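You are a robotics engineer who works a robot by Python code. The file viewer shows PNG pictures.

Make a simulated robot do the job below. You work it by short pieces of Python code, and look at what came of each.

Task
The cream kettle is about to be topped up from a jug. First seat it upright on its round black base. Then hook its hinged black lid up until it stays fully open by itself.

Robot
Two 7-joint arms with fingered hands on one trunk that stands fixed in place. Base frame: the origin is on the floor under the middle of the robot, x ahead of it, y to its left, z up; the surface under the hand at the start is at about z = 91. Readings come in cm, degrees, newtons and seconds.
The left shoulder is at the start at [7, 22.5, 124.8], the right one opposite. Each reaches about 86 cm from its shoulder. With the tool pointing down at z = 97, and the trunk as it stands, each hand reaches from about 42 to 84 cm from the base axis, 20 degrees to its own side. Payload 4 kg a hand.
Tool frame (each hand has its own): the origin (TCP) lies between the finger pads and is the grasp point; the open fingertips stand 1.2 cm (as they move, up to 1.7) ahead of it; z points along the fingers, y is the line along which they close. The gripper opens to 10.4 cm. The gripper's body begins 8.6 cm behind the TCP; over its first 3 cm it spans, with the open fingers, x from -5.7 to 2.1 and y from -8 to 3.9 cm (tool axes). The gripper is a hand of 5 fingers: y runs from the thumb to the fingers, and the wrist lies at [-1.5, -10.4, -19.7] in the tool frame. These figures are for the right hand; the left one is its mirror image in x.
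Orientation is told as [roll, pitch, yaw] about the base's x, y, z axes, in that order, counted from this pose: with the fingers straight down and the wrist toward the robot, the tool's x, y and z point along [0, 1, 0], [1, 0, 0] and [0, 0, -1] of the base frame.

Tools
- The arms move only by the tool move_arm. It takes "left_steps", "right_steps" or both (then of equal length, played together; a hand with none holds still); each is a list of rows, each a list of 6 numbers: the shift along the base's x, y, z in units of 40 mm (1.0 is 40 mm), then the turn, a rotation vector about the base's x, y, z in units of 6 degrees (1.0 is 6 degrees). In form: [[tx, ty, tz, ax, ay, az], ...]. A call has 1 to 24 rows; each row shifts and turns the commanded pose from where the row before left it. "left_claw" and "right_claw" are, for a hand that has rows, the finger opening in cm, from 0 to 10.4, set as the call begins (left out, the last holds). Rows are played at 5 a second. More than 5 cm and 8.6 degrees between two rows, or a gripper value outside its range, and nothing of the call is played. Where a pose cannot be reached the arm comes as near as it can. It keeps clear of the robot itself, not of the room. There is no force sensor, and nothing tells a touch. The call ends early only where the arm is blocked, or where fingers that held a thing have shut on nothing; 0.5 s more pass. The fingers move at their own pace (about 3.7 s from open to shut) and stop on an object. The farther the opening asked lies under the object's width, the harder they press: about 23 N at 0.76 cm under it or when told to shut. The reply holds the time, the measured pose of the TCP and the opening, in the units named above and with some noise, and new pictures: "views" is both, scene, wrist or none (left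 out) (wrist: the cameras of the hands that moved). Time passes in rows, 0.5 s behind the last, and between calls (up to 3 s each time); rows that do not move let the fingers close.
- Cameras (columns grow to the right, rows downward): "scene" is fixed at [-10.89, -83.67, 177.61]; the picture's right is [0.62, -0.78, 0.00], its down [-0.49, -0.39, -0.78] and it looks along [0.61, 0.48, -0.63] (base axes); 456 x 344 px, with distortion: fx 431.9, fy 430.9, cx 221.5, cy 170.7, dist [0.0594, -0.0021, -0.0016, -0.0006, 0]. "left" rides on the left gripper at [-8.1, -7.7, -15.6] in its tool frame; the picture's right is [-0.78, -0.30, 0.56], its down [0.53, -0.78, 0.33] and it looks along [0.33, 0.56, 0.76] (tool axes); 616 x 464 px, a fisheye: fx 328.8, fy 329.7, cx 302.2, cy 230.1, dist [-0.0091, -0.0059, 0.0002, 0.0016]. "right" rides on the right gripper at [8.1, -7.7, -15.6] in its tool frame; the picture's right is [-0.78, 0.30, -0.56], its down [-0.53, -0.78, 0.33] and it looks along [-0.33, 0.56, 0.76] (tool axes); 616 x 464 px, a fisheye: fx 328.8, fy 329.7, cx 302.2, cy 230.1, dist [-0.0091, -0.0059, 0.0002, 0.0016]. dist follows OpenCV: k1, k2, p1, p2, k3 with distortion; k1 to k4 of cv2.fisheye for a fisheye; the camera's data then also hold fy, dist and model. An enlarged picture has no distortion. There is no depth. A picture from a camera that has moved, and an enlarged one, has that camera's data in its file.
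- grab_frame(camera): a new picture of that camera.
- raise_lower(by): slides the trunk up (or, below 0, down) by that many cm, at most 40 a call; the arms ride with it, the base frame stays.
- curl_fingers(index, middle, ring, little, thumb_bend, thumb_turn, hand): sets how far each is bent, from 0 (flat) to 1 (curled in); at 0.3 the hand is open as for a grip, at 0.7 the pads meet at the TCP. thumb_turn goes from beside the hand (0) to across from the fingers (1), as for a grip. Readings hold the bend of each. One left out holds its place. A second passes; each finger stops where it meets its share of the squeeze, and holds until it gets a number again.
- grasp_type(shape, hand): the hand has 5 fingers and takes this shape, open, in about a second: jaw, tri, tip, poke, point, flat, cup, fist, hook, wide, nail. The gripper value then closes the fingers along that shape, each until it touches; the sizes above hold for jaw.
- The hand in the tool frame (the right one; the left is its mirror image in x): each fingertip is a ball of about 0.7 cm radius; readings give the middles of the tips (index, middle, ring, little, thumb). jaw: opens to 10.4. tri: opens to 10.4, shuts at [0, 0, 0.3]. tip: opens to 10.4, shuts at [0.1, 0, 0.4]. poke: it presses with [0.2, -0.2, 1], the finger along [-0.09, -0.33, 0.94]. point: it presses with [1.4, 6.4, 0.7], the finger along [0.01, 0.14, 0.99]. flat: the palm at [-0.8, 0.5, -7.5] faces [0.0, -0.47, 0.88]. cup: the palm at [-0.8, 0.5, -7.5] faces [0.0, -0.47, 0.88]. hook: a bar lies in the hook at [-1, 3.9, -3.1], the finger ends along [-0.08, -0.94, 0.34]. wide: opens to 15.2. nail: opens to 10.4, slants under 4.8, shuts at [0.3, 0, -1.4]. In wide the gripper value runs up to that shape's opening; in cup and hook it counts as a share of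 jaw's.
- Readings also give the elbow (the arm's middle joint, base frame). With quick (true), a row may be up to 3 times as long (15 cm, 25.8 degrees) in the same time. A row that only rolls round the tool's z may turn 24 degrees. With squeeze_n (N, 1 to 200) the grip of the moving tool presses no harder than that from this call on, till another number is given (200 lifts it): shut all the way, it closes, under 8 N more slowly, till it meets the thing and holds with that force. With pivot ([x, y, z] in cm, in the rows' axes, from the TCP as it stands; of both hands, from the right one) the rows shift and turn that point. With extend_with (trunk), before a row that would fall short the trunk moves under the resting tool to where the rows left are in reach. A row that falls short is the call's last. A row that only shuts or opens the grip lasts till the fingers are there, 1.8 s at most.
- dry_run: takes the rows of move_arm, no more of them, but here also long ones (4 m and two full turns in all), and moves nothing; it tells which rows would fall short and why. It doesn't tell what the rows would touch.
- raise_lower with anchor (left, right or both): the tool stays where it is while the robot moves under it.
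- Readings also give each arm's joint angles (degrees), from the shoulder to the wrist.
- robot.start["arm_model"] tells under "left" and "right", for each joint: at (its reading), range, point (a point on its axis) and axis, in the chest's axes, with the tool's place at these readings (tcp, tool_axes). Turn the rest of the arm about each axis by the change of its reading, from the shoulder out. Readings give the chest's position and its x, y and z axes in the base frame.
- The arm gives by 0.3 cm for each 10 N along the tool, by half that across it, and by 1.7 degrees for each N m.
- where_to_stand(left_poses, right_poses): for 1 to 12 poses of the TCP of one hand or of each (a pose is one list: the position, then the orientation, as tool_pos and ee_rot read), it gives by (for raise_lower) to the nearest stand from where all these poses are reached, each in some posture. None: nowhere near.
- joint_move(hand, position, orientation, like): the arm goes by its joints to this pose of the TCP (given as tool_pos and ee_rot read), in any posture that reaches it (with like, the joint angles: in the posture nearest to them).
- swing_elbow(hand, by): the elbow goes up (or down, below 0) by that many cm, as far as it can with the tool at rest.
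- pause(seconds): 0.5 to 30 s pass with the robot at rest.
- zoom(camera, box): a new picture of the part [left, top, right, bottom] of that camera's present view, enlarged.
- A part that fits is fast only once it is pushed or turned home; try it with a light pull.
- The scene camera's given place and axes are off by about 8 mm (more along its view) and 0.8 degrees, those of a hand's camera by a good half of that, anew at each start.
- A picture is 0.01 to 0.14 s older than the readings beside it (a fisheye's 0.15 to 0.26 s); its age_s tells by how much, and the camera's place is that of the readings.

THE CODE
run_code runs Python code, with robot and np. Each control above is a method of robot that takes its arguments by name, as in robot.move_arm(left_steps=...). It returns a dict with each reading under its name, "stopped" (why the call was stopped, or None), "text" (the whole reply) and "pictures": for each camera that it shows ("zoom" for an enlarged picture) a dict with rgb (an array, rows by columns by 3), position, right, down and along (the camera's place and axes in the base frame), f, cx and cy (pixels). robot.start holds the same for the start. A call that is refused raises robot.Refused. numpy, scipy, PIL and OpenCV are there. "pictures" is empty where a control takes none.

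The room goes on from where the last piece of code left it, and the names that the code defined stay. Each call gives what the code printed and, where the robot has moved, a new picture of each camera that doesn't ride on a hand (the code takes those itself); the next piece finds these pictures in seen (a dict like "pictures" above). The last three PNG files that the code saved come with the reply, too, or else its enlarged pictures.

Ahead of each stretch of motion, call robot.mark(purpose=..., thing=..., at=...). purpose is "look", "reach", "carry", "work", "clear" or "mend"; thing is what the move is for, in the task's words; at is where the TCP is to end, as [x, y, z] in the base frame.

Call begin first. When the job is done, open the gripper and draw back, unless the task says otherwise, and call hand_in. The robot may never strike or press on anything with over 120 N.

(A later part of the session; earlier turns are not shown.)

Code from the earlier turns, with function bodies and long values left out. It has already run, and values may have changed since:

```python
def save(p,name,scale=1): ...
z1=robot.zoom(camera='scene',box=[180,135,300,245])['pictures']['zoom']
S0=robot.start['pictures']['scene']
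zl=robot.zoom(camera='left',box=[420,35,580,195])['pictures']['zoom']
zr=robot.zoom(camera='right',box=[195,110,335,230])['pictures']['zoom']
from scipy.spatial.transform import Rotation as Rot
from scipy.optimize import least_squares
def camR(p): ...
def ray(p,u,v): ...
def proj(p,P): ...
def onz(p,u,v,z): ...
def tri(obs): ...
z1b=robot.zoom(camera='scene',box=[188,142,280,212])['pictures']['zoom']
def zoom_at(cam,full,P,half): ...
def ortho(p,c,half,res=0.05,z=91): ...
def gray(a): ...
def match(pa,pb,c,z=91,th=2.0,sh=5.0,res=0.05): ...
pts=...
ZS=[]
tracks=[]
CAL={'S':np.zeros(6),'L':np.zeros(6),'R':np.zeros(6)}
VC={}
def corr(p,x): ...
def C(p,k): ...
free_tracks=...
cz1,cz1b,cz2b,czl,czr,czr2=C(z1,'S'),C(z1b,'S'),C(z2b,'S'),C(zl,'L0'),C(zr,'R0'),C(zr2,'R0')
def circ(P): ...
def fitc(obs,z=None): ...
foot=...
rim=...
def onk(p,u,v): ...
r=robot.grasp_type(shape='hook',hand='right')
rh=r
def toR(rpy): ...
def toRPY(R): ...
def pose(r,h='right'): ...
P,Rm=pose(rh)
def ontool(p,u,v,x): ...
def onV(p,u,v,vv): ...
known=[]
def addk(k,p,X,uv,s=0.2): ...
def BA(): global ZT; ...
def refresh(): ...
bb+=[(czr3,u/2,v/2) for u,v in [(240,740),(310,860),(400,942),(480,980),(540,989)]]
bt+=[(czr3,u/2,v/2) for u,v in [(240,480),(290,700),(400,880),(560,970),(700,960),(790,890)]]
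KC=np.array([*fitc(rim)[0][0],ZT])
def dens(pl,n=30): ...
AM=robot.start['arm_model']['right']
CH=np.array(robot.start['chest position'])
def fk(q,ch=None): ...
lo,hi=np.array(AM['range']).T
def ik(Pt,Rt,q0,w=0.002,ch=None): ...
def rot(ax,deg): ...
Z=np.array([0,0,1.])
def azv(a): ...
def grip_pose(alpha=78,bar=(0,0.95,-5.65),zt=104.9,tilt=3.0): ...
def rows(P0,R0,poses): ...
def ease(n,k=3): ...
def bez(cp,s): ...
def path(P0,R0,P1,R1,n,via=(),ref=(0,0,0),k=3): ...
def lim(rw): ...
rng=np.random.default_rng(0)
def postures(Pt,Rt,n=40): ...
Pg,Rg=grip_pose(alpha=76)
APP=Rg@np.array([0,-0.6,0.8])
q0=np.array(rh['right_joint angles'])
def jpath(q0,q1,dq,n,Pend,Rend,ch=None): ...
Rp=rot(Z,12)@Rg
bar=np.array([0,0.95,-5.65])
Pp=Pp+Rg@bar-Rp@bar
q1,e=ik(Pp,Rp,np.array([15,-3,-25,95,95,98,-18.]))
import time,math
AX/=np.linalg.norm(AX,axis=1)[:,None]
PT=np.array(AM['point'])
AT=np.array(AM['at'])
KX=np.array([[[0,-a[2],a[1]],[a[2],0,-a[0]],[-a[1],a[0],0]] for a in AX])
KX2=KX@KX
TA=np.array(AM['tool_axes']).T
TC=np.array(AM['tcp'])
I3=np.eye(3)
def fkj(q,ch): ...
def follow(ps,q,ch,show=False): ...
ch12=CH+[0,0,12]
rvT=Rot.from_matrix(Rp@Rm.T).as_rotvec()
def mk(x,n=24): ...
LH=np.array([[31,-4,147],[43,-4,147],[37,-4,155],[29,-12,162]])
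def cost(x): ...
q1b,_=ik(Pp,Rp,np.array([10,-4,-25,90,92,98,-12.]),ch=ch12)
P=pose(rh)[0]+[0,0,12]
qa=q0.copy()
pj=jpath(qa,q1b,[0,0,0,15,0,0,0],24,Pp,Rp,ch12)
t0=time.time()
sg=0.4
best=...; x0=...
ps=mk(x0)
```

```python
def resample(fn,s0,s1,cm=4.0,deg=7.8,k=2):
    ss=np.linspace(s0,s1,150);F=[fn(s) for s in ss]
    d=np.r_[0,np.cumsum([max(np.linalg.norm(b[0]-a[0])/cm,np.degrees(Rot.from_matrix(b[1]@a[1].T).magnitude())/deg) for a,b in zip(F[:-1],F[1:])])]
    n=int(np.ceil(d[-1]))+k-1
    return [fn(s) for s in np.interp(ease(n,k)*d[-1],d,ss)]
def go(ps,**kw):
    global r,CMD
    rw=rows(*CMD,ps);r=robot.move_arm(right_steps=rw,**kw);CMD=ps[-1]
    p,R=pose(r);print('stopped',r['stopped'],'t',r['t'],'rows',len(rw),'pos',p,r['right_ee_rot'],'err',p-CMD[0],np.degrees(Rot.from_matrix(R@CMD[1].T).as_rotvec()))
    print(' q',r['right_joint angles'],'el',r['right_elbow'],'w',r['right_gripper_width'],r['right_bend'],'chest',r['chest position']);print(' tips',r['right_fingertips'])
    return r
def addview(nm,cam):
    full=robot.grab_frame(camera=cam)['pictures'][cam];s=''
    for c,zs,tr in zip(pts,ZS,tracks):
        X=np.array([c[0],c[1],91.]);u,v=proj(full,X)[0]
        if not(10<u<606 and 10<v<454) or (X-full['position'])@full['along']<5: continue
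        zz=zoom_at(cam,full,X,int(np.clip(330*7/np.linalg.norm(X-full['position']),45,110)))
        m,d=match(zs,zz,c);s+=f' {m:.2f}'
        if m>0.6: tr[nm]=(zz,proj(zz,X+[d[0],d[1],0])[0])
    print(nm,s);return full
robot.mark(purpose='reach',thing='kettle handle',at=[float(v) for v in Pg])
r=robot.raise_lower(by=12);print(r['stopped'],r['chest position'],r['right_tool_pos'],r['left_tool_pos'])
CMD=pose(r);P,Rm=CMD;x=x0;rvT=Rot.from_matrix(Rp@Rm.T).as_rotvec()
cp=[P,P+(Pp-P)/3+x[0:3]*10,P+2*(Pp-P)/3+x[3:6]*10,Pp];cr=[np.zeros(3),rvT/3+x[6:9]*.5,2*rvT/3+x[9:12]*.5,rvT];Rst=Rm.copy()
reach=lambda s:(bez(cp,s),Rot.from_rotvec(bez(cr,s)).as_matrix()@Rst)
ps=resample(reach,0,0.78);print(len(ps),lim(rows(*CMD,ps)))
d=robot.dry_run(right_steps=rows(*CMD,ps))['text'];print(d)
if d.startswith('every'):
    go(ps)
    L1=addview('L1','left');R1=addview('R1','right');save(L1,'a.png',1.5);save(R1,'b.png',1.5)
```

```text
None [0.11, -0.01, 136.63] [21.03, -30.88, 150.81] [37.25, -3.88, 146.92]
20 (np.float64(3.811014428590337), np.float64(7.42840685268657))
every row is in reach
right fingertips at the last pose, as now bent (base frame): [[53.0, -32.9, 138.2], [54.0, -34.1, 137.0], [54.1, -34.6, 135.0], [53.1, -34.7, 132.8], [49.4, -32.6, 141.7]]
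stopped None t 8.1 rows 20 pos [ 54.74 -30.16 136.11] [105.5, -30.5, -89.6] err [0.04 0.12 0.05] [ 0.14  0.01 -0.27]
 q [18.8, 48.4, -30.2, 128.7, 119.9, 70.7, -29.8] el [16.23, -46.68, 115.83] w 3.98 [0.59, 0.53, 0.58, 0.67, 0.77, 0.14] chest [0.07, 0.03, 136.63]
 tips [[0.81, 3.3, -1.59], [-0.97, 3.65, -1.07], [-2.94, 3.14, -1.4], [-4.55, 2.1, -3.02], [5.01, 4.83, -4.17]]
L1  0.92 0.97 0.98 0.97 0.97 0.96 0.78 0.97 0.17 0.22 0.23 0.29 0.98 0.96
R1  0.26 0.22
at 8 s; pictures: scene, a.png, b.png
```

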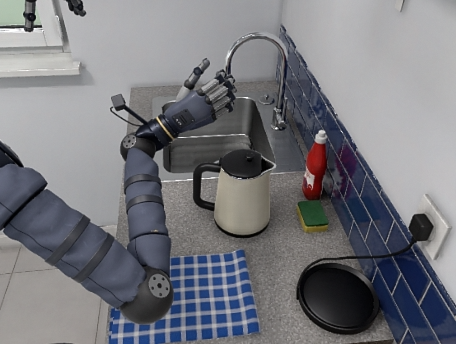

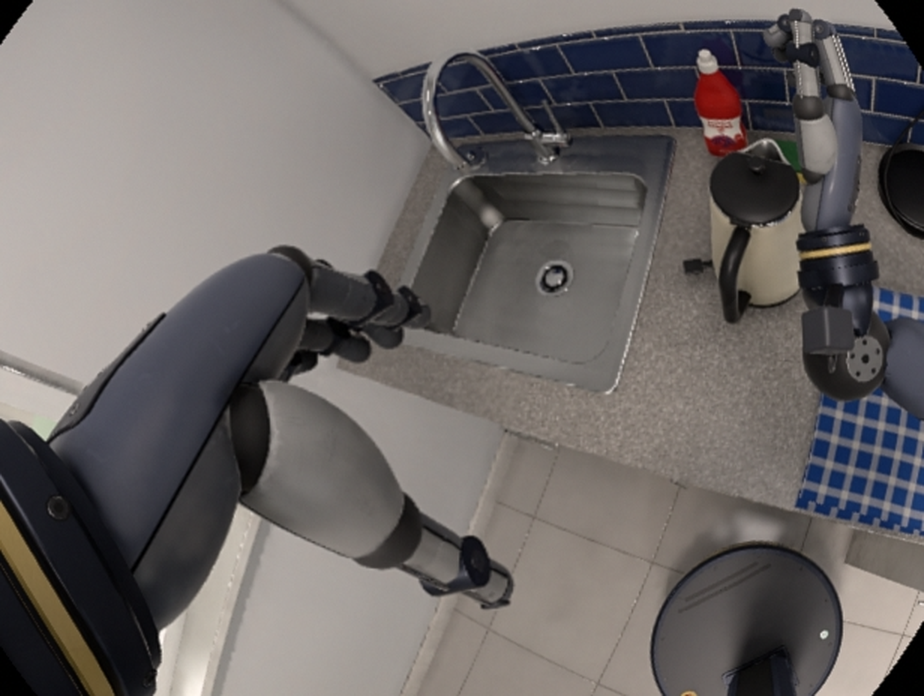

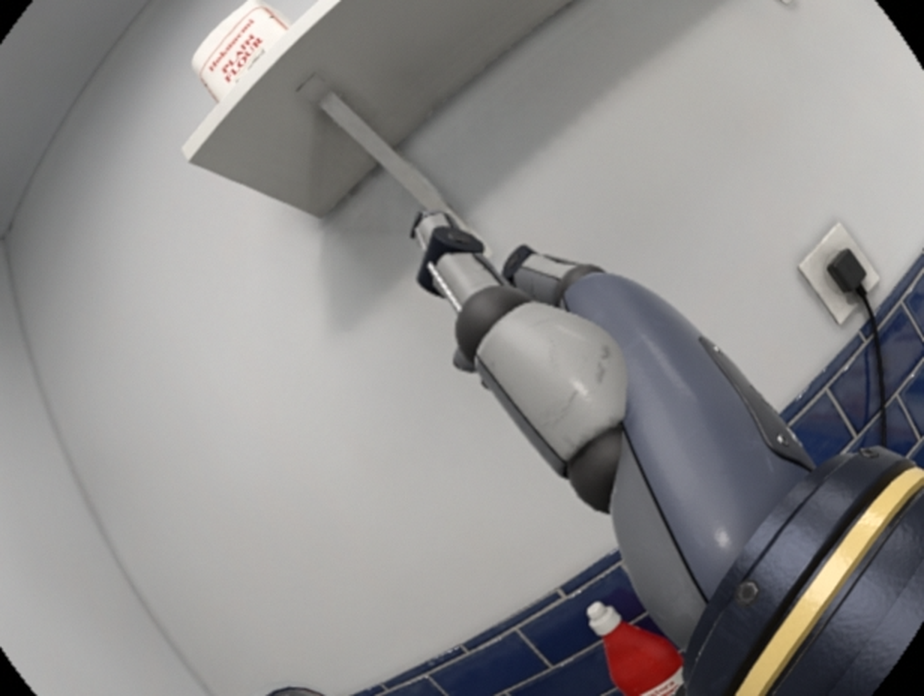

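```python
r1=r;h1s=robot.zoom(camera='scene',box=[165,50,255,130])['pictures']['zoom'];h1l=robot.zoom(camera='left',box=[490,0,590,100])['pictures']['zoom']
zlb=robot.zoom(camera='left',box=[526,75,616,165])['pictures']['zoom']
ps=resample(reach,0.78,1.0);d=robot.dry_run(right_steps=rows(*CMD,ps))['text'];print(d)
if d.startswith('every'):
    go(ps);r2=r
    R2=addview('R2','right')
    h2s=robot.zoom(camera='scene',box=[140,140,250,240])['pictures']['zoom'];h2l=robot.zoom(camera='left',box=[450,120,570,240])['pictures']['zoom']
    save(h2s,'a.png',3);save(h2l,'b.png',2);save(R2,'c.png',2)
```

```text
every row is in reach
right fingertips at the last pose, as now bent (base frame): [[48.7, -27.0, 106.4], [48.9, -27.6, 104.5], [48.7, -26.8, 102.7], [47.9, -25.1, 101.1], [45.8, -27.1, 110.6]]
stopped None t 10.3 rows 9 pos [ 51.88 -25.2  105.45] [87.2, 0.8, -121.3] err [ 0.14 -0.14  0.06] [ 0.01 -0.13  0.2 ]
 q [9.8, 2.2, -33.1, 87.6, 99.0, 101.6, -5.2] el [14.39, -22.67, 104.45] w 3.98 [0.59, 0.53, 0.58, 0.67, 0.77, 0.14] chest [0.1, 0.03, 136.68]
 tips [[0.81, 3.3, -1.59], [-0.97, 3.65, -1.07], [-2.94, 3.14, -1.4], [-4.55, 2.1, -3.02], [5.01, 4.83, -4.17]]
R2  0.21 0.16 0.18 0.44 0.16 0.26 0.16 0.32 0.23 0.83
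at 10 s; pictures: scene, a.png, b.png, c.png
```

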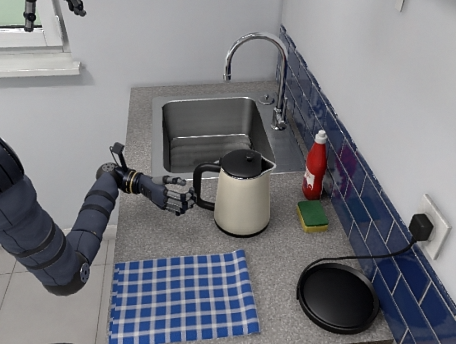

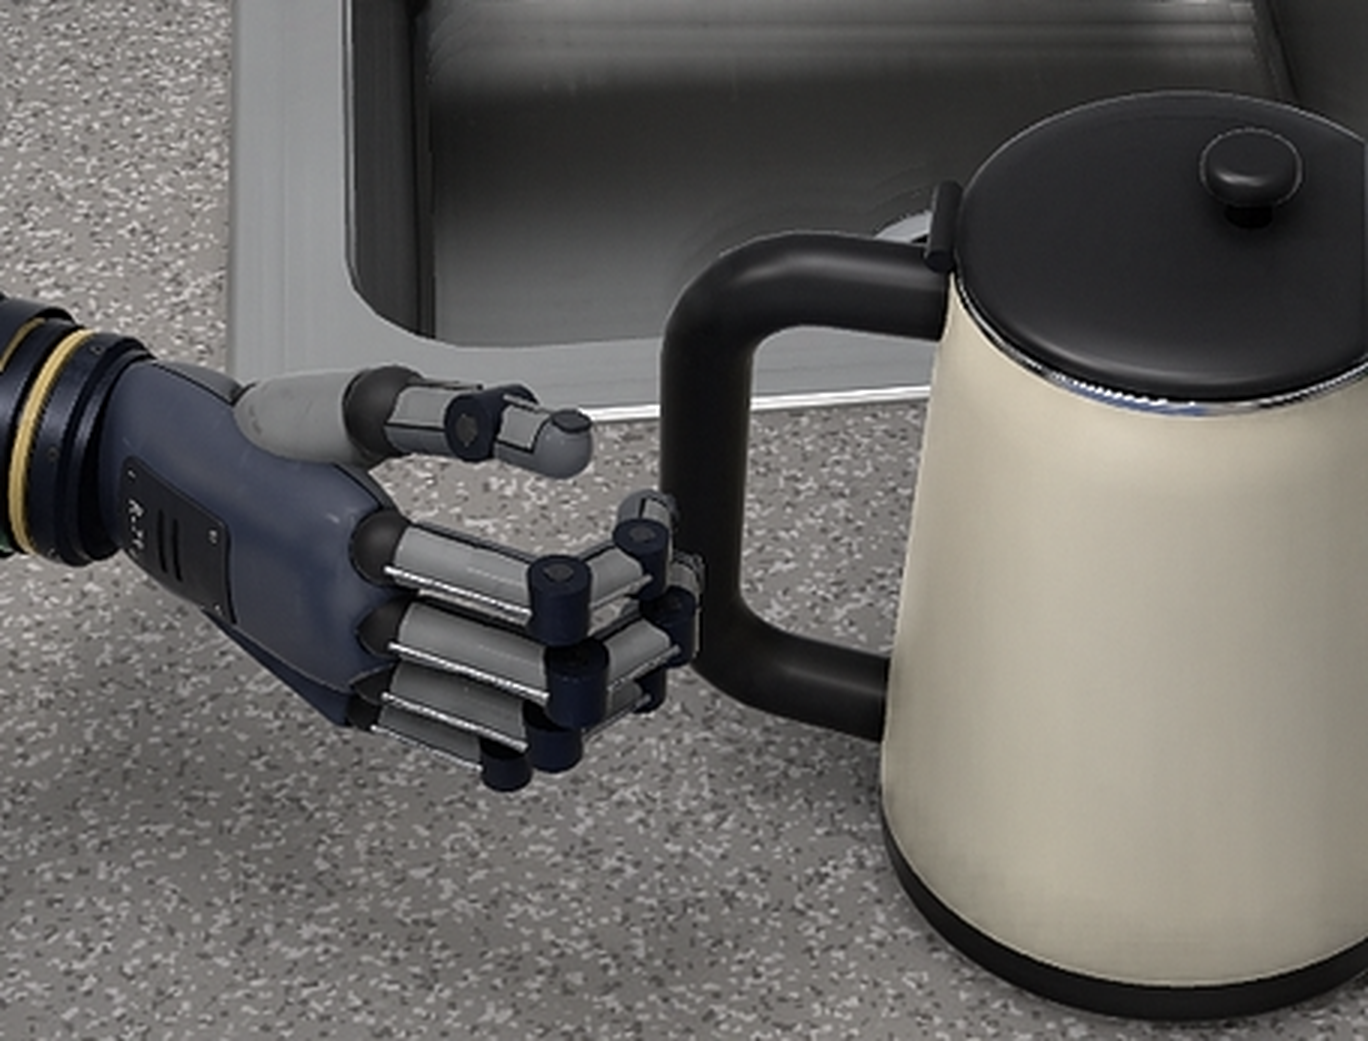

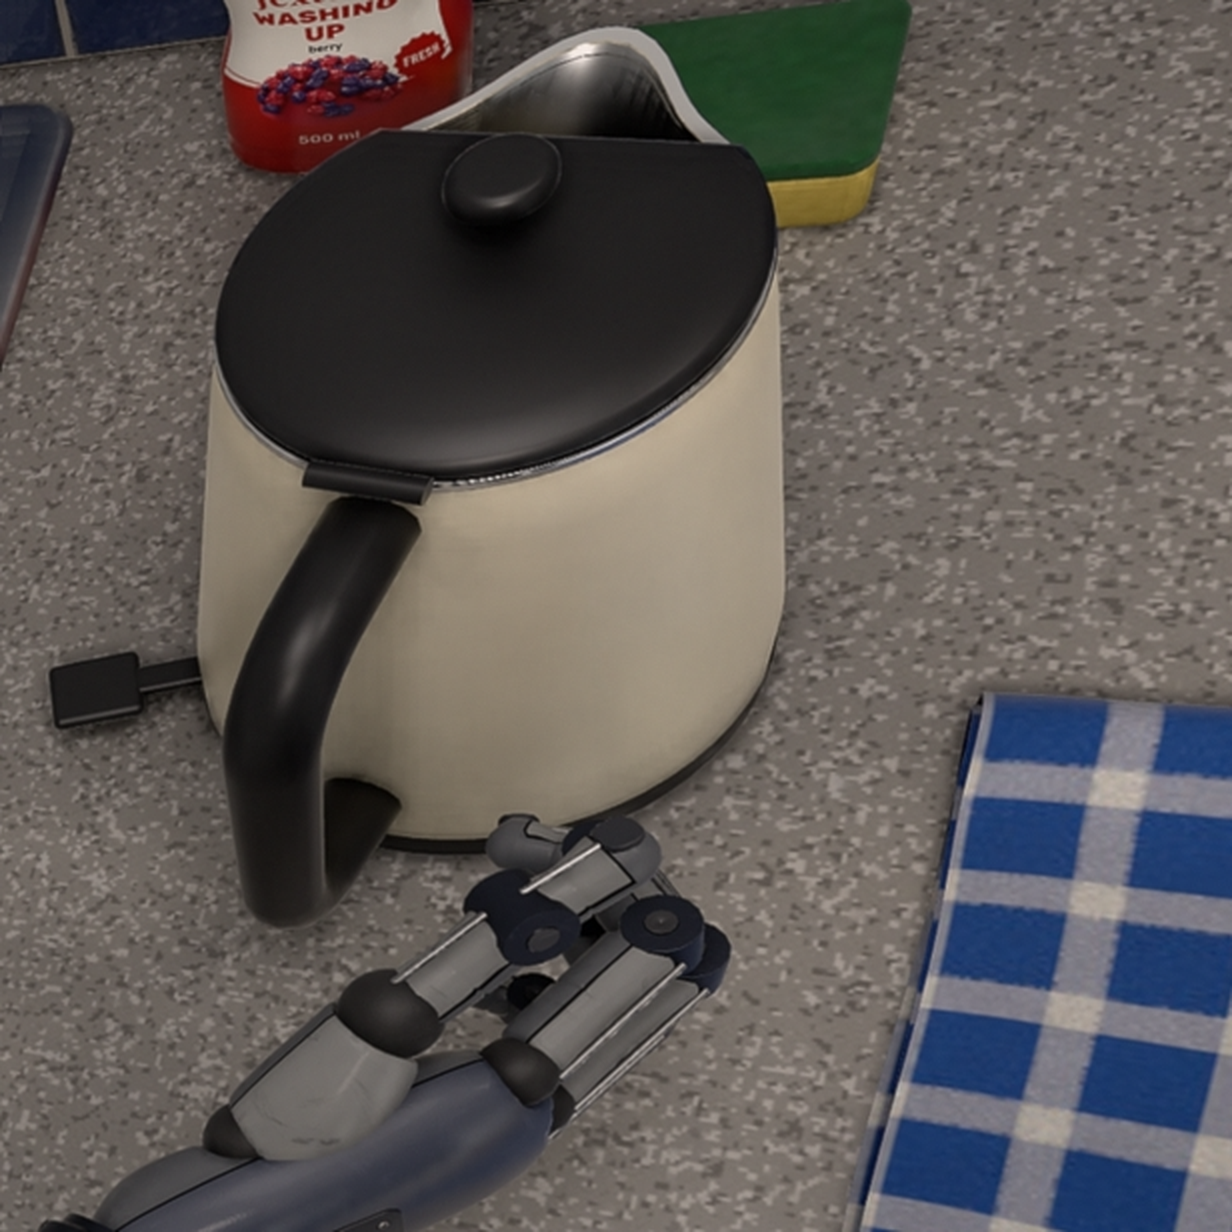

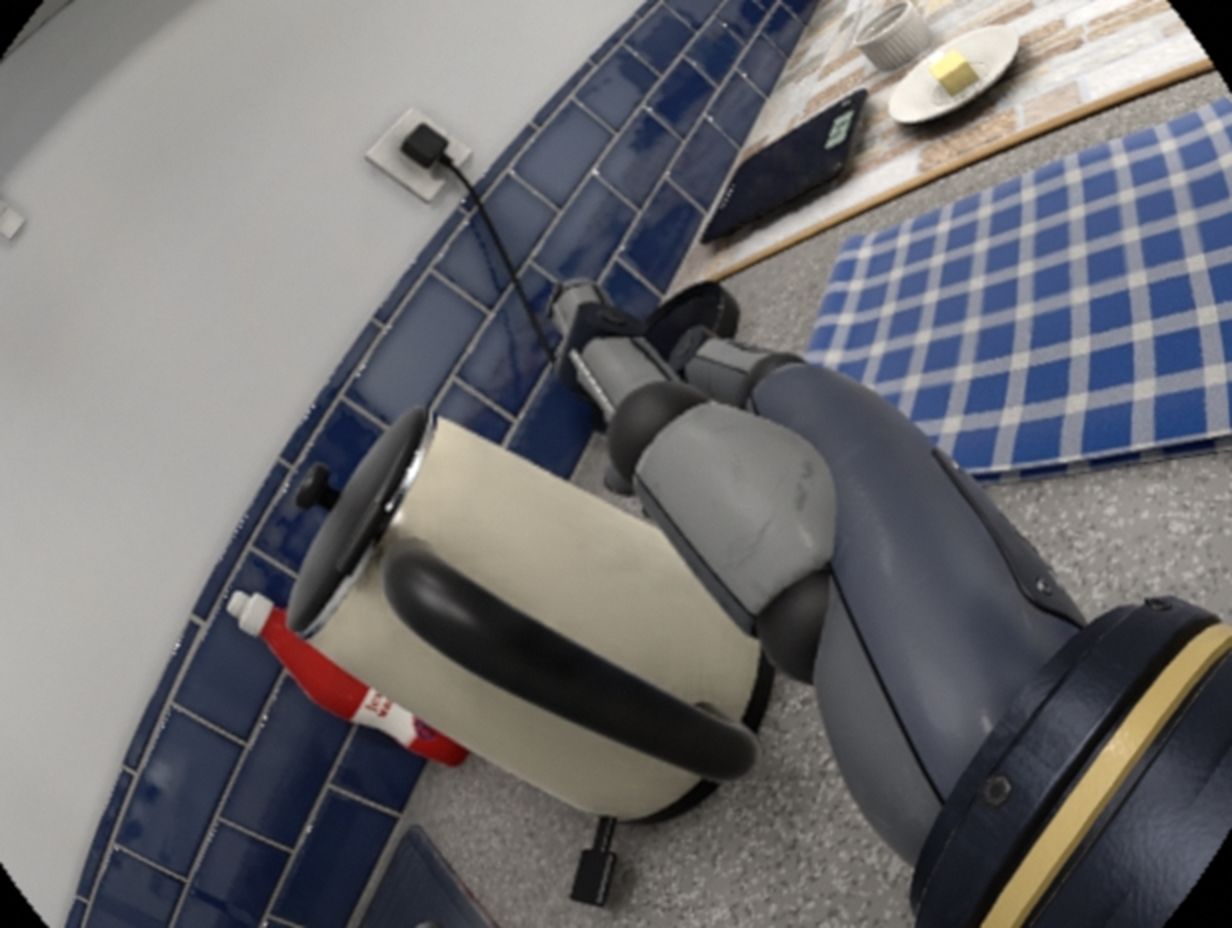

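```python
P2,R2m=pose(r2);t2=P2+np.array(r2['right_fingertips'])@R2m.T
print(proj(C(h2s,'S'),t2)*3,proj(C(h2l,'L1'),t2)*2)
zk=robot.zoom(camera='right',box=[125,190,265,330])['pictures']['zoom'];save(zk,'a.png',2)
zk2=robot.zoom(camera='right',box=[260,330,394,464])['pictures']['zoom'];save(zk2,'b.png',2)
def addpts(lst,views):
    for c in lst:
        X=np.array([c[0],c[1],91.]);zs=zoom_at('scene',S0,X,32);pts.append(X);ZS.append(zs);tr={'S':(zs,proj(zs,X)[0])};s=''
        for nm,cam,full in views:
            u,v=proj(full,X)[0]
            if not(10<u<606 and 10<v<454): continue
            zz=zoom_at(cam,full,X,int(np.clip(330*7/np.linalg.norm(X-full['position']),45,110)));m,d=match(zs,zz,c,th=1.6,sh=4.2);s+=f' {nm} {m:.2f} {d}'
            if m>0.6: tr[nm]=(zz,proj(zz,X+[d[0],d[1],0])[0])
        tracks.append(tr);print(X[:2],s)
addpts([onz(R2,u/2,v/2,91) for u,v in [(1100,520),(1180,520),(1060,500),(780,280),(830,830),(780,860),(700,870),(1050,135)]],[('R2','right',R2),('L1','left',L1)])
```

```text
[[658.7  523.37]
 [682.41 583.12]
 [662.19 631.67]
 [587.1  664.95]
 [574.5  450.15]] [[530.29 841.34]
 [542.17 852.86]
 [515.93 897.52]
 [471.51 977.22]
 [630.69 852.56]]
[ 38.96 -25.74]  R2 0.68 [1.2 0.1] L1 0.98 [0.5 0.6]
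[ 36.68 -23.02]  R2 0.74 [1.2 0.1] L1 0.96 [0.5  0.65]
[ 39.59 -27.92]  R2 0.39 [1.25 0.1 ] L1 0.84 [0.5  0.55]
[ 41.41 -63.91]  R2 0.98 [ 1.6  -0.15]
[ 54.79 -21.92]  R2 0.39 [1.3  0.25] L1 0.39 [0.7 0.6]
[ 57.45 -21.8 ]  R2 0.31 [-1.1 -2.6] L1 0.28 [-1.8  1.5]
[ 61.79 -23.24]  R2 0.44 [1.4 0.2] L1 0.45 [0.8  0.55]
[ 20.   -48.45]  R2 1.00 [-2.6 -2.6]
at 10 s; pictures: a.png, b.png
```

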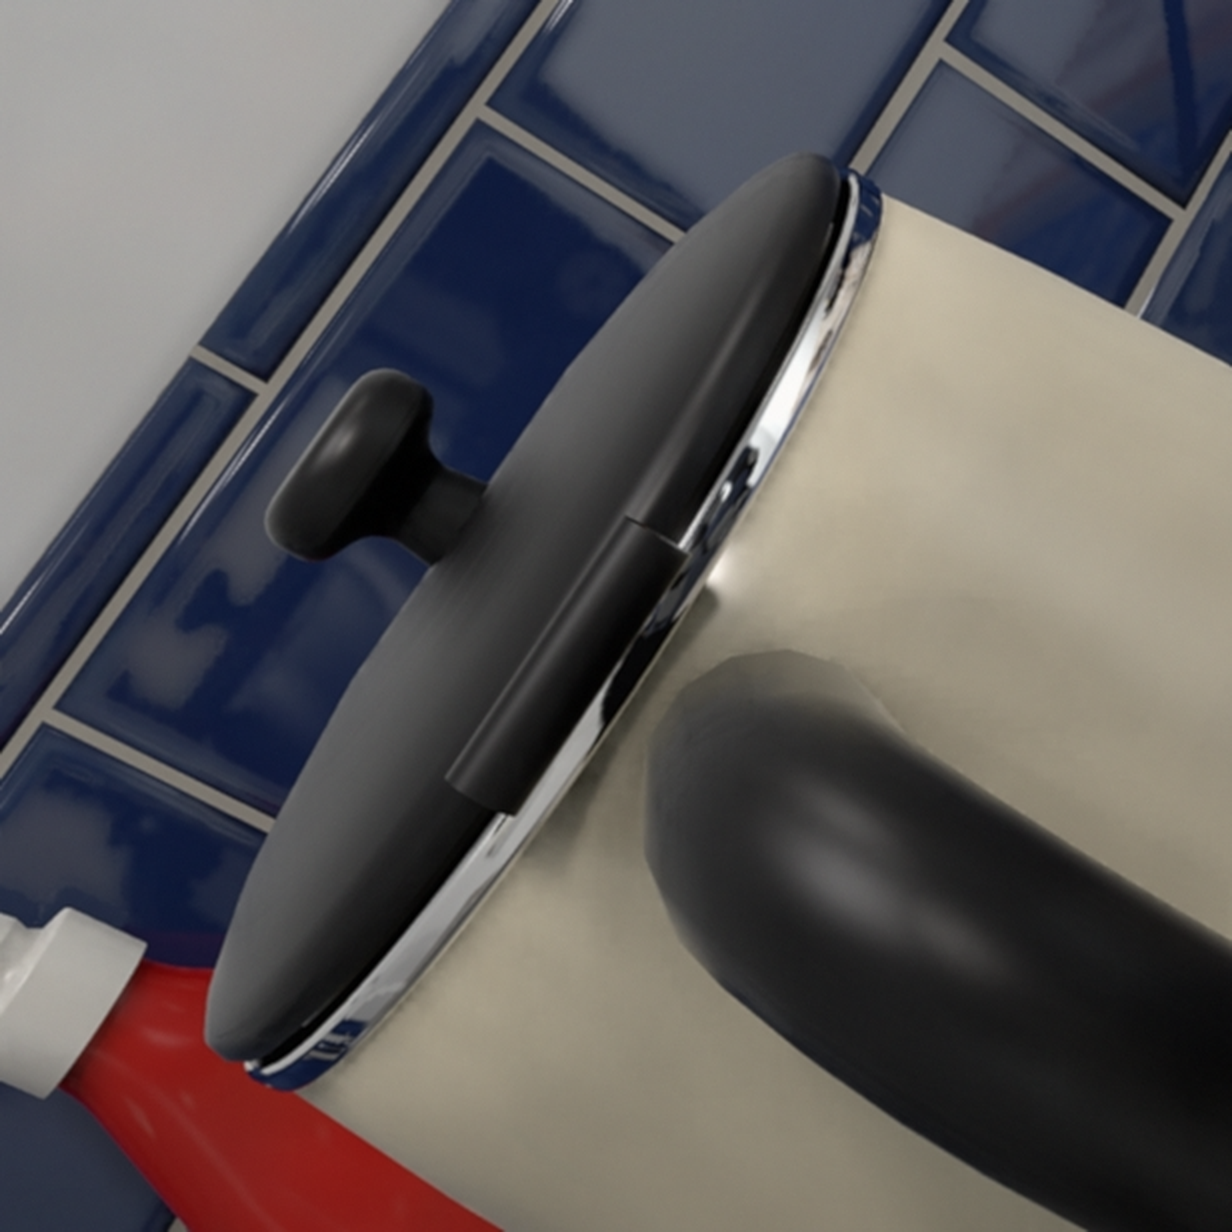

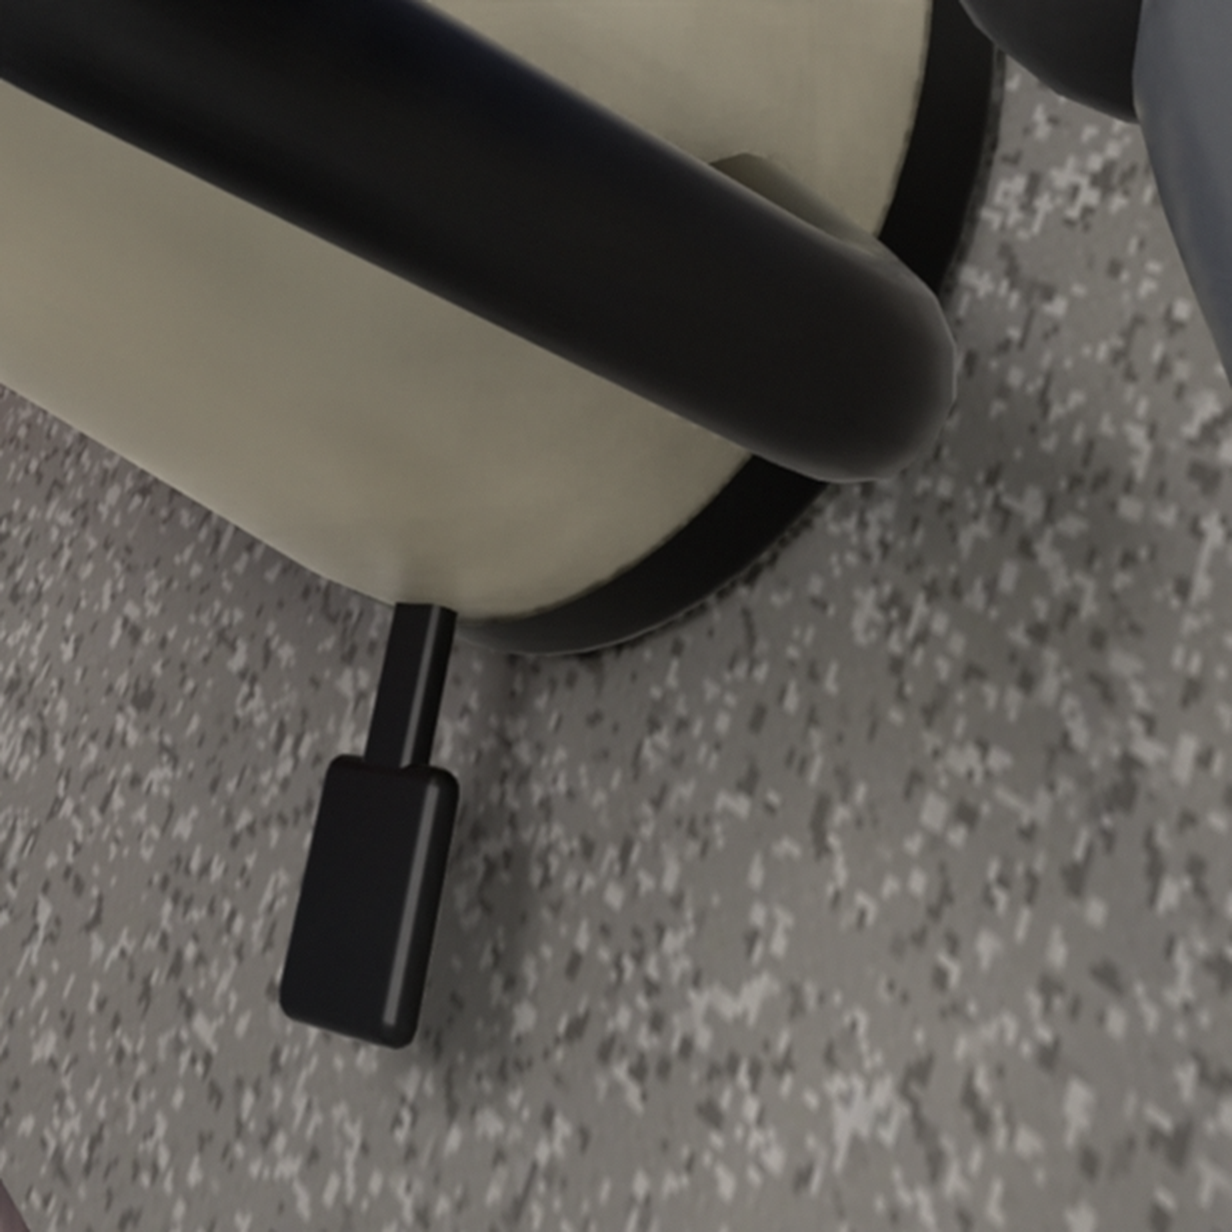

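```python
tracks[-1].pop('R2')
for c in [(58.5,-20.5),(60,-19),(57,-20.5)]:
    X=np.array([*c,91.]);tr={'R2':(zk2,proj(zk2,X)[0])}
    for nm,zz in (('L0',zl),('R0',zr),('L1',h2l)):
        m,d=match(zk2,zz,c,th=1.5,sh=4.2);print(c,nm,round(m,2),d)
        if 0.6<m<0.995: tr[nm]=(zz,proj(zz,X+[d[0],d[1],0])[0])
    tracks.append(tr);pts.append(X);ZS.append(zk2)
free_tracks[0].update({'R2':(zk,(661/2,537/2)),'L1':(h2l,(428/2,491/2))})
free_tracks[1].update({'R2':(zk,(315/2,440/2)),'L1':(h2l,(504/2,172/2))})
free_tracks.append({'S':(z1b,(485/3,242/3)),'L0':(zl,(298/2,732/2)),'R0':(zr,(645/2,384/2)),'R2':(zk,(478/2,796/2)),'L1':(h2l,(306/2,473/2))})
addk('S',h2s,t2[4],(563/3,446/3),0.15);addk('S',h2s,t2[0],(645/3,517/3),0.15);addk('L1',h2l,t2[4],(622/2,857/2),0.15);addk('L1',h2l,t2[0],(518/2,846/2),0.15)
BA();refresh()
c2s,c2l,czk,czk2=C(h2s,'S'),C(h2l,'L1'),C(zk,'R2'),C(zk2,'R2')
print(proj(c2s,t2[[0,4]])*3,proj(c2l,t2[[0,4]])*2)
def ft(t): return tri([(C(p,k),*uv) for k,(p,uv) in t.items()])
for t in free_tracks: print(ft(t))
print('foot',fitc(foot,ZT+0.2),'\nrim',fitc(rim),'\nbase',fitc(bb,ZT),fitc(bt))
KC=np.array([*fitc(rim)[0][0],ZT])
hg=(ft(free_tracks[0])[0]+ft(free_tracks[2])[0])/2;sp=tri([(cz1b,1305/3,355/3),(czl,548/2,386/2),(czr,1132/2,545/2)])[0]
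D=sp-hg;D[2]=0;D/=np.linalg.norm(D);Nn=np.array([-D[1],D[0],0]);print(D)
for n,a,b in [('pip',(557,573),(661,921)),('mcp',(385,545),(520,1072)),('th ip',(467,432),(541,939)),('th mcp',(383,412),(390,1013))]:
    X,e=tri([(c2s,a[0]/3,a[1]/3),(c2l,b[0]/2,b[1]/2)]);print(n,R2m.T@(X-P2),e)
P,Rm=P2,R2m;print('dip',ontool(c2s,641/3,535/3,1.55))
for uv in [(280,368),(200,395),(145,470),(137,600),(130,800)]: print('handle mid',onk(cz1b,uv[0]/3,uv[1]/3))
for p_,uv in [(czk,(1200,918)),(czk,(1040,1205)),(czk2,(560,75)),(czk2,(450,295))]:
    o,d=ray(p_,uv[0]/2,uv[1]/2);X=o+d*(-12.4-(o-KC)@D)/(d@D);print('lat',(X-KC)@Nn,X[2])
for uv in [(268,520),(300,558),(330,558),(368,537),(397,540),(430,566),(487,485),(445,466),(430,440),(432,400),(395,370),(315,440),(560,375),(345,700)]:
    o,d=ray(czk,uv[0]/2,uv[1]/2);X=o+d*(1.27-(o-KC)@D)/(d@D);print('knob prof %.2f %.2f'%((X-KC)@Nn,X[2]-ZT))
```

```text
(58.5, -20.5) L0 0.6 [-0.5  0.3]
(58.5, -20.5) R0 0.27 [-0.15 -1.05]
(58.5, -20.5) L1 0.62 [1.1 2.7]
(60, -19) L0 0.41 [ 2.4 -2.4]
(60, -19) R0 0.39 [ 0.55 -2.35]
(60, -19) L1 0.59 [0.9 2.6]
(57, -20.5) L0 0.74 [-2.7  2.7]
(57, -20.5) R0 0.29 [-1.75  0.05]
(57, -20.5) L1 0.31 [-2.    1.05]
{'S': array([ 0.07, -1.  , -0.87, -0.24,  0.14, -0.23]), 'L': array([ 0.2 ,  0.02,  0.26, -0.09,  0.38, -0.44]), 'R': array([ 0.3 , -0.45, -0.29,  0.11,  0.31, -0.05])} z 90.99206971186749 rms 4.521653871853207 
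sd [0.19 0.16 0.25 0.08 0.11 0.07 0.13 0.13 0.12 0.12 0.12 0.11 0.11 0.09 0.11 0.08 0.1  0.12 0.13]
[[650.16 516.24]
 [566.14 443.91]] [[519.21 844.43]
 [619.12 855.94]]
(array([ 56.55, -30.11, 110.87]), array([0.03, 0.03, 0.03, 0.07, 0.03]))
(array([ 61.7 , -35.48, 113.55]), array([0.11, 0.12, 0.1 , 0.17, 0.04]))
(array([ 58.89, -28.52, 110.91]), array([0.02, 0.04, 0.07, 0.08, 0.03]))
foot ((array([ 61.12, -34.44]), np.float64(7.8861774943380905), np.float64(0.09640506057812918)), np.float64(91.19206971186749)) 
rim ((array([ 61.04, -34.43]), np.float64(5.9210986047063034), np.float64(0.05375486985751826)), np.float64(110.24999999999879)) 
base ((array([ 53.54, -67.84]), np.float64(8.909547597177983), np.float64(0.0785515240245329)), np.float64(90.99206971186749)) ((array([ 53.59, -67.85]), np.float64(9.091253950614721), np.float64(0.10392899889249321)), np.float64(93.24999999999976))
[ 0.54 -0.84  0.  ]
pip [ 1.97  5.81 -4.6 ] [0.09 0.09]
mcp [ 1.23  2.91 -8.07] [0.04 0.04]
th ip [ 4.64  3.3  -6.08] [0.07 0.07]
th mcp [ 3.2   0.33 -7.31] [0.14 0.14]
dip [ 1.55  4.68 -2.26]
handle mid [ -9.63 108.88]
handle mid [-11.06 108.15]
handle mid [-12.1  106.34]
handle mid [-12.34 103.26]
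handle mid [-12.62  98.33]
lat -1.398672865848822 106.84014230654076
lat 1.007199206926346 106.72254372187689
lat -1.3271242267103918 101.68092998393749
lat 0.9587449339991163 101.53913963630659
knob prof 1.17 22.58
knob prof 1.37 22.05
knob prof 1.21 21.78
knob prof 0.79 21.57
knob prof 0.66 21.29
knob prof 0.74 20.81
knob prof -0.40 20.81
knob prof -0.35 21.32
knob prof -0.52 21.63
knob prof -0.93 21.87
knob prof -1.02 22.40
knob prof 0.13 22.67
knob prof -1.95 20.84
knob prof 2.55 20.73
at 10 s; pictures: none, as the robot has not moved
```

```python
for L_ in (tracks,pts,ZS): del L_[-3:]
zk3=robot.zoom(camera='right',box=[290,370,440,464])['pictures']['zoom']
for uv in [(740,850),(780,820),(720,890),(800,880)]:
    X=onz(R2,uv[0]/2,uv[1]/2,91);tr={'R2':(zk3,proj(zk3,X)[0])}
    for nm,zz in (('L0',zl),('R0',zr),('S',z1)):
        m,d=match(zk3,zz,X[:2]+[-1,0],th=1.3,sh=2.6);print(X,nm,round(m,2),d+[-1,0])
        if 0.7<m<0.995 and abs(d).max()<1.2: tr[nm]=(zz,proj(zz,X+[d[0]-1,d[1],0])[0])
    tracks.append(tr);pts.append(X);ZS.append(zk3)
BA();refresh()
c2s,c2l,czk,czk2=C(h2s,'S'),C(h2l,'L1'),C(zk,'R2'),C(zk2,'R2')
print(VC);print(proj(c2s,t2[[0,4]])*3,proj(c2l,t2[[0,4]])*2)
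for t in free_tracks: print(ft(t))
print('foot',fitc(foot,ZT+0.2),'\nrim',fitc(rim),'\nbase',fitc(bb,ZT),fitc(bt))
KC=np.array([*fitc(rim)[0][0],ZT])
hg=(ft(free_tracks[0])[0]+ft(free_tracks[2])[0])/2;sp=tri([(cz1b,1305/3,355/3),(czl,548/2,386/2),(czr,1132/2,545/2)])[0]
D=sp-hg;D[2]=0;D/=np.linalg.norm(D);Nn=np.array([-D[1],D[0],0]);print(D)
for uv in [(145,470),(137,600),(130,800)]: print('handle mid',onk(cz1b,uv[0]/3,uv[1]/3))
for p_,uv in [(czk,(1200,918)),(czk,(1040,1205)),(czk2,(560,75)),(czk2,(450,295))]:
    o,d=ray(p_,uv[0]/2,uv[1]/2);X=o+d*(-12.4-(o-KC)@D)/(d@D);print('lat',(X-KC)@Nn,X[2])
for uv in [(268,520),(300,558),(330,558),(368,537),(397,540),(430,566),(487,485),(445,466),(430,440),(432,400),(395,370),(315,440),(560,375),(345,700)]:
    o,d=ray(czk,uv[0]/2,uv[1]/2);X=o+d*(1.27-(o-KC)@D)/(d@D);print('knob prof %.2f %.2f'%((X-KC)@Nn,X[2]-ZT))
save(zlb,'a.png',1.5)
```

```text
[ 59.35 -23.23  91.  ] L0 0.44 [-1.5   0.25]
[ 59.35 -23.23  91.  ] R0 0.36 [0.25 0.9 ]
[ 59.35 -23.23  91.  ] S 0.2 [-1.3 -1. ]
[ 56.95 -23.61  91.  ] L0 0.64 [-1.55  0.3 ]
[ 56.95 -23.61  91.  ] R0 0.32 [-0.6  0.1]
[ 56.95 -23.61  91.  ] S 0.87 [-2.3  -0.15]
[ 60.85 -21.78  91.  ] L0 0.97 [-1.5   0.25]
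[ 60.85 -21.78  91.  ] R0 0.23 [-1.4  -1.15]
[ 60.85 -21.78  91.  ] S 0.32 [-2.2  -0.25]
[ 56.75 -20.48  91.  ] L0 0.97 [-1.5  0.3]
[ 56.75 -20.48  91.  ] R0 0.18 [-0.9   1.25]
[ 56.75 -20.48  91.  ] S 0.94 [-2.3  -0.15]
{'S': array([ 0.18, -0.57, -0.53,  0.04,  0.02, -0.26]), 'L': array([ 0.35,  0.  , -0.05, -0.09,  0.  , -0.45]), 'R': array([ 0.76, -0.38, -0.16,  0.29, -0.11, -0.06])} z 91.1770538695445 rms 0.9367826519773632 
sd [0.19 0.15 0.24 0.08 0.11 0.07 0.13 0.13 0.12 0.12 0.11 0.11 0.12 0.09 0.11 0.08 0.11 0.12 0.13]
{'L0': array([ 0.  ,  0.  ,  0.01, -0.01,  0.  , -0.03]), 'R0': array([ 0.01, -0.01, -0.01, -0.02,  0.08,  0.12]), 'L1': array([ 0.01, -0.  , -0.01,  0.01, -0.  ,  0.01]), 'R2': array([ 0.01, -0.  ,  0.01,  0.03, -0.09, -0.12])}
[[653.68 521.79]
 [569.23 448.42]] [[522.31 846.06]
 [620.6  857.72]]
(array([ 56.59, -30.08, 110.86]), array([0.19, 0.09, 0.11, 0.29, 0.05]))
(array([ 61.73, -35.45, 113.57]), array([0.14, 0.07, 0.01, 0.12, 0.06]))
(array([ 58.93, -28.49, 110.89]), array([0.19, 0.11, 0.07, 0.28, 0.05]))
foot ((array([ 61.11, -34.27]), np.float64(7.8365585017602175), np.float64(0.09596521226088306)), np.float64(91.3770538695445)) 
rim ((array([ 61.02, -34.35]), np.float64(5.904506271795217), np.float64(0.05827392708767743)), np.float64(110.39999999999878)) 
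base ((array([ 53.61, -67.54]), np.float64(8.914903447502043), np.float64(0.07020003597544994)), np.float64(91.1770538695445)) ((array([ 53.66, -67.56]), np.float64(9.056011346888967), np.float64(0.098570606773073)), np.float64(93.34999999999975))
[ 0.54 -0.84  0.  ]
handle mid [-12.13 106.48]
handle mid [-12.37 103.42]
handle mid [-12.66  98.53]
lat -1.6405683190223288 106.55916266210578
lat 0.7526869501688274 106.4324928607371
lat -1.5835292944213977 101.46337913545342
lat 0.6846101490932974 101.31039362711101
knob prof 1.02 22.18
knob prof 1.22 21.65
knob prof 1.06 21.38
knob prof 0.64 21.17
knob prof 0.51 20.89
knob prof 0.59 20.42
knob prof -0.55 20.41
knob prof -0.50 20.93
knob prof -0.67 21.24
knob prof -1.08 21.48
knob prof -1.17 22.00
knob prof -0.02 22.27
knob prof -2.10 20.45
knob prof 2.39 20.33
at 10 s; pictures: a.png
```

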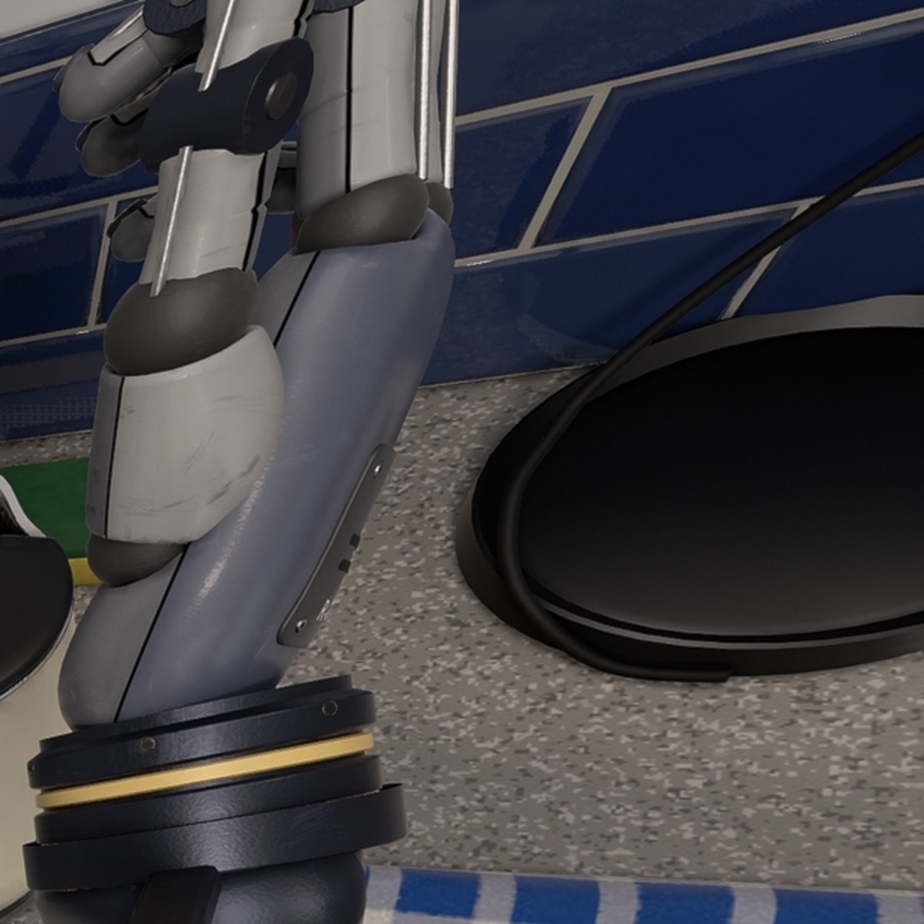

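```python
for p_ in (R2,zk,zk3): print(p_['position'],p_['along'],p_['age_s'])
import inspect
def BA(sv=0.15,sr=0.2,verbose=False):
    global ZT
    T=[t for t in tracks if len(t)>1]
    views=sorted({k for t in T+free_tracks for k in t if k!='S'})
    def unpack(x):
        cal={'S':x[0:6],'L':x[6:12],'R':x[12:18]};vc={k:x[19+6*i:25+6*i] for i,k in enumerate(views)}
        return cal,x[18],vc
    def pre(k,p,uv):
        o,d=ray(p,*uv);R=camR(p);return k,o,R,R@d
    TT=[[pre(k,p,uv) for k,(p,uv) in t.items()] for t in T];FT=[[pre(k,p,uv) for k,(p,uv) in t.items()] for t in free_tracks]
    KN=[(pre(k,p,uv),X,s) for k,p,X,uv,s in known]
    def f(x,v=False):
        cal,z,vc=unpack(x);r=[]
        cx={k:cal[k[0]]+vc.get(k,0) for k in views+['S']};cr={k:Rot.from_rotvec(np.radians(v_[3:])).as_matrix() for k,v_ in cx.items()}
        def rr(k,o,R,dc): return o+R.T@cx[k][:3],R.T@(cr[k]@dc)
        for t in TT:
            Ps=np.array([o+d*(z-o[2])/d[2] for o,d in (rr(*a) for a in t)])
            r+=list(((Ps-Ps.mean(0))[:,:2]/0.04).ravel())
            if v and np.abs(Ps-Ps.mean(0)).max()>0.08: print(Ps.mean(0),[a[0] for a in t],np.linalg.norm(Ps-Ps.mean(0),axis=1))
        for t in FT:
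            rs=[rr(*a) for a in t];A=sum(np.eye(3)-np.outer(d,d) for o,d in rs);b=sum(o-d*(d@o) for o,d in rs);X=np.linalg.solve(A,b)
            for o,d in rs: r+=list(((X-o)-d*(d@(X-o)))/0.07)
        for a,X,s in KN:
            o,d=rr(*a);r+=list(((X-o)-d*(d@(X-o)))/s)
        r+=list(cal['S']/[.5,.5,.8,.5,.5,.5])+list(cal['L']/[.3,.3,.4,.3,.3,.3])+list(cal['R']/[.3,.3,.4,.3,.3,.3])+[(z-91)/0.4]
        for k in views: r+=list(vc[k]/[sv,sv,sv,sr,sr,sr])
        return np.array(r)
    x0=np.zeros(19+6*len(views));x0[18]=91
    s=least_squares(f,x0,loss='cauchy' if verbose else 'soft_l1',f_scale=2);f(s.x,True)
    cal,ZT,vc=unpack(s.x);CAL.update(cal);VC.update(vc)
    print(CAL,VC,'z',ZT,'rms',np.sqrt(np.mean(s.fun**2)))
BA();refresh();c2s,c2l,czk,czk2=C(h2s,'S'),C(h2l,'L1'),C(zk,'R2'),C(zk2,'R2')
print(proj(c2s,t2[[0,4]])*3,proj(c2l,t2[[0,4]])*2)
for t in free_tracks: print(ft(t))
print('foot',fitc(foot,ZT+0.2),'\nrim',fitc(rim),'\nbase',fitc(bb,ZT),fitc(bt))
KC=np.array([*fitc(rim)[0][0],ZT])
for p_,uv in [(czk,(1200,918)),(czk,(1040,1205)),(czk2,(560,75)),(czk2,(450,295)),(c2l,(225,780)),(c2l,(323,780))]:
    o,d=ray(p_,uv[0]/2,uv[1]/2);X=o+d*(-12.4-(o-KC)@D)/(d@D);print('lat',(X-KC)@Nn,X[2])
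```

```text
[ 42.99 -10.85 114.32] [ 0.35 -0.86 -0.38] 0.174
[ 42.99 -10.85 114.32] [ 0.35 -0.86 -0.38] 0.174
[ 42.99 -10.85 114.32] [ 0.35 -0.86 -0.38] 0.174
[ 39.46 -25.62  91.17] ['S', 'R2', 'L1'] [0.05 0.09 0.05]
[ 59.5  -21.85  91.17] ['R2', 'L0'] [0.22 0.22]
[ 55.44 -20.54  91.17] ['R2', 'L0'] [0.26 0.26]
{'S': array([-0.05, -0.63, -0.62, -0.  ,  0.19, -0.13]), 'L': array([ 0.26,  0.04,  0.05,  0.07,  0.1 , -0.28]), 'R': array([ 0.47, -0.32, -0.17,  0.27,  0.11,  0.01])} {'L0': array([ 0.01,  0.  ,  0.03,  0.  ,  0.04, -0.08]), 'R0': array([-0.04, -0.05, -0.07, -0.04,  0.16,  0.24]), 'L1': array([ 0.05,  0.01, -0.02,  0.03,  0.  , -0.03]), 'R2': array([ 0.15, -0.02,  0.05,  0.17, -0.1 , -0.24])} z 91.17025399685774 rms 0.9608224835363703
[[650.87 521.34]
 [566.7  448.31]] [[520.73 846.97]
 [619.5  858.21]]
(array([ 56.6 , -30.15, 110.84]), array([0.17, 0.08, 0.07, 0.24, 0.05]))
(array([ 61.74, -35.54, 113.54]), array([0.14, 0.08, 0.03, 0.1 , 0.06]))
(array([ 58.96, -28.57, 110.88]), array([0.17, 0.1 , 0.04, 0.23, 0.03]))
foot ((array([ 61.12, -34.38]), np.float64(7.8496901051546), np.float64(0.0958547598627209)), np.float64(91.37025399685774)) 
rim ((array([ 61.01, -34.43]), np.float64(5.9157880234285605), np.float64(0.05211369079084503)), np.float64(110.39999999999878)) 
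base ((array([ 53.48, -67.65]), np.float64(8.915162804657829), np.float64(0.07223124214949468)), np.float64(91.17025399685774)) ((array([ 53.54, -67.67]), np.float64(9.071170775211765), np.float64(0.1058817499771522)), np.float64(93.34999999999975))
lat -1.5529900020314005 106.5975031434018
lat 0.8368747793998226 106.47000775299902
lat -1.5039189816409206 101.49710884240837
lat 0.7623478622736866 101.34533621569862
lat 1.0353578427247858 104.86978694678703
lat -1.6604521462923838 106.68335303598408
at 10 s; pictures: none, as the robot has not moved
```

```python
for t,X in zip(tracks[-4:],pts[-4:]): t['R2']=(zk3,proj(zk3,X+[-1,0,0])[0]);X+=[-1,0,0]
BA(0.08,0.1);refresh();c2s,c2l,czk,czk2=C(h2s,'S'),C(h2l,'L1'),C(zk,'R2'),C(zk2,'R2')
print(proj(c2s,t2[[0,4]])*3,proj(c2l,t2[[0,4]])*2)
for t in free_tracks: print(ft(t))
print('foot',fitc(foot,ZT+0.2),'\nrim',fitc(rim),'\nbase',fitc(bb,ZT),fitc(bt))
KC=np.array([*fitc(rim)[0][0],ZT])
for p_,uv in [(czk,(1200,918)),(czk,(1040,1205)),(czk2,(560,75)),(czk2,(450,295)),(c2l,(225,780)),(c2l,(323,780))]:
    o,d=ray(p_,uv[0]/2,uv[1]/2);X=o+d*(-12.4-(o-KC)@D)/(d@D);print('lat',(X-KC)@Nn,X[2])
for uv in [(280,368),(200,395),(145,470),(137,600),(130,800),(215,460),(260,437)]: print('handle',onk(cz1b,uv[0]/3,uv[1]/3))
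for n,a,b in [('pip',(557,573),(661,921)),('mcp',(385,545),(520,1072)),('th ip',(467,432),(541,939)),('th mcp',(383,412),(390,1013))]:
    X,e=tri([(c2s,a[0]/3,a[1]/3),(c2l,b[0]/2,b[1]/2)]);print(n,R2m.T@(X-P2),e)
for uv,x_ in [((232,1135),1.5),((250,1075),2.2),((330,1010),2.9),((140,1165),0.5),((450,1053),1.0)]: print(ontool(c2l,uv[0]/2,uv[1]/2,x_))
```

```text
{'S': array([-0.03, -0.74, -0.78, -0.09,  0.18, -0.18]), 'L': array([ 0.24,  0.05,  0.16,  0.  ,  0.18, -0.37]), 'R': array([ 0.28, -0.37, -0.24,  0.23,  0.31,  0.14])} {'L0': array([ 0.  ,  0.01,  0.01, -0.02,  0.03, -0.05]), 'R0': array([ 0.02, -0.01, -0.01, -0.02,  0.03,  0.02]), 'L1': array([ 0.01, -0.  , -0.01,  0.02, -0.01,  0.01]), 'R2': array([-0.  , -0.01, -0.  ,  0.05,  0.  , -0.01])} z 90.97598382202628 rms 0.4024098389355395
[[650.37 518.16]
 [566.36 445.36]] [[523.09 845.39]
 [622.58 856.72]]
(array([ 56.58, -30.08, 110.89]), array([0.04, 0.03, 0.01, 0.03, 0.01]))
(array([ 61.71, -35.47, 113.58]), array([0.1 , 0.1 , 0.09, 0.1 , 0.02]))
(array([ 58.91, -28.5 , 110.94]), array([0.02, 0.04, 0.05, 0.01, 0.03]))
foot ((array([ 61.19, -34.37]), np.float64(7.873681839570499), np.float64(0.09681769110720645)), np.float64(91.17598382202628)) 
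rim ((array([ 61.08, -34.4 ]), np.float64(5.92186460237562), np.float64(0.0537043223950197)), np.float64(110.24999999999879)) 
base ((array([ 53.57, -67.75]), np.float64(8.92558910128317), np.float64(0.07564894258888381)), np.float64(90.97598382202628)) ((array([ 53.62, -67.77]), np.float64(9.095218372002117), np.float64(0.10646018328840619)), np.float64(93.19999999999976))
lat -1.4714081306220494 106.85582952338756
lat 0.9187960573593849 106.74693465568252
lat -1.3864857662516312 101.73612120470682
lat 0.8834619112338417 101.6035977529018
lat 1.0244472318085145 104.66824916091761
lat -1.6749460485383019 106.49592564084283
handle [ -9.64 108.88]
handle [-11.07 108.15]
handle [-12.11 106.34]
handle [-12.35 103.27]
handle [-12.64  98.35]
handle [-10.84 106.69]
handle [-10.02 107.29]
pip [ 1.97  5.74 -4.58] [0.1 0.1]
mcp [ 1.22  2.83 -8.05] [0.04 0.04]
th ip [ 4.63  3.23 -6.06] [0.07 0.07]
th mcp [ 3.2   0.26 -7.28] [0.14 0.14]
[ 1.5  -3.27 -9.69]
[ 2.2 -2.8 -8.3]
[ 2.9  -1.   -6.86]
[  0.5   -5.47 -10.18]
[ 1.    1.46 -7.36]
at 10 s; pictures: none, as the robot has not moved
```

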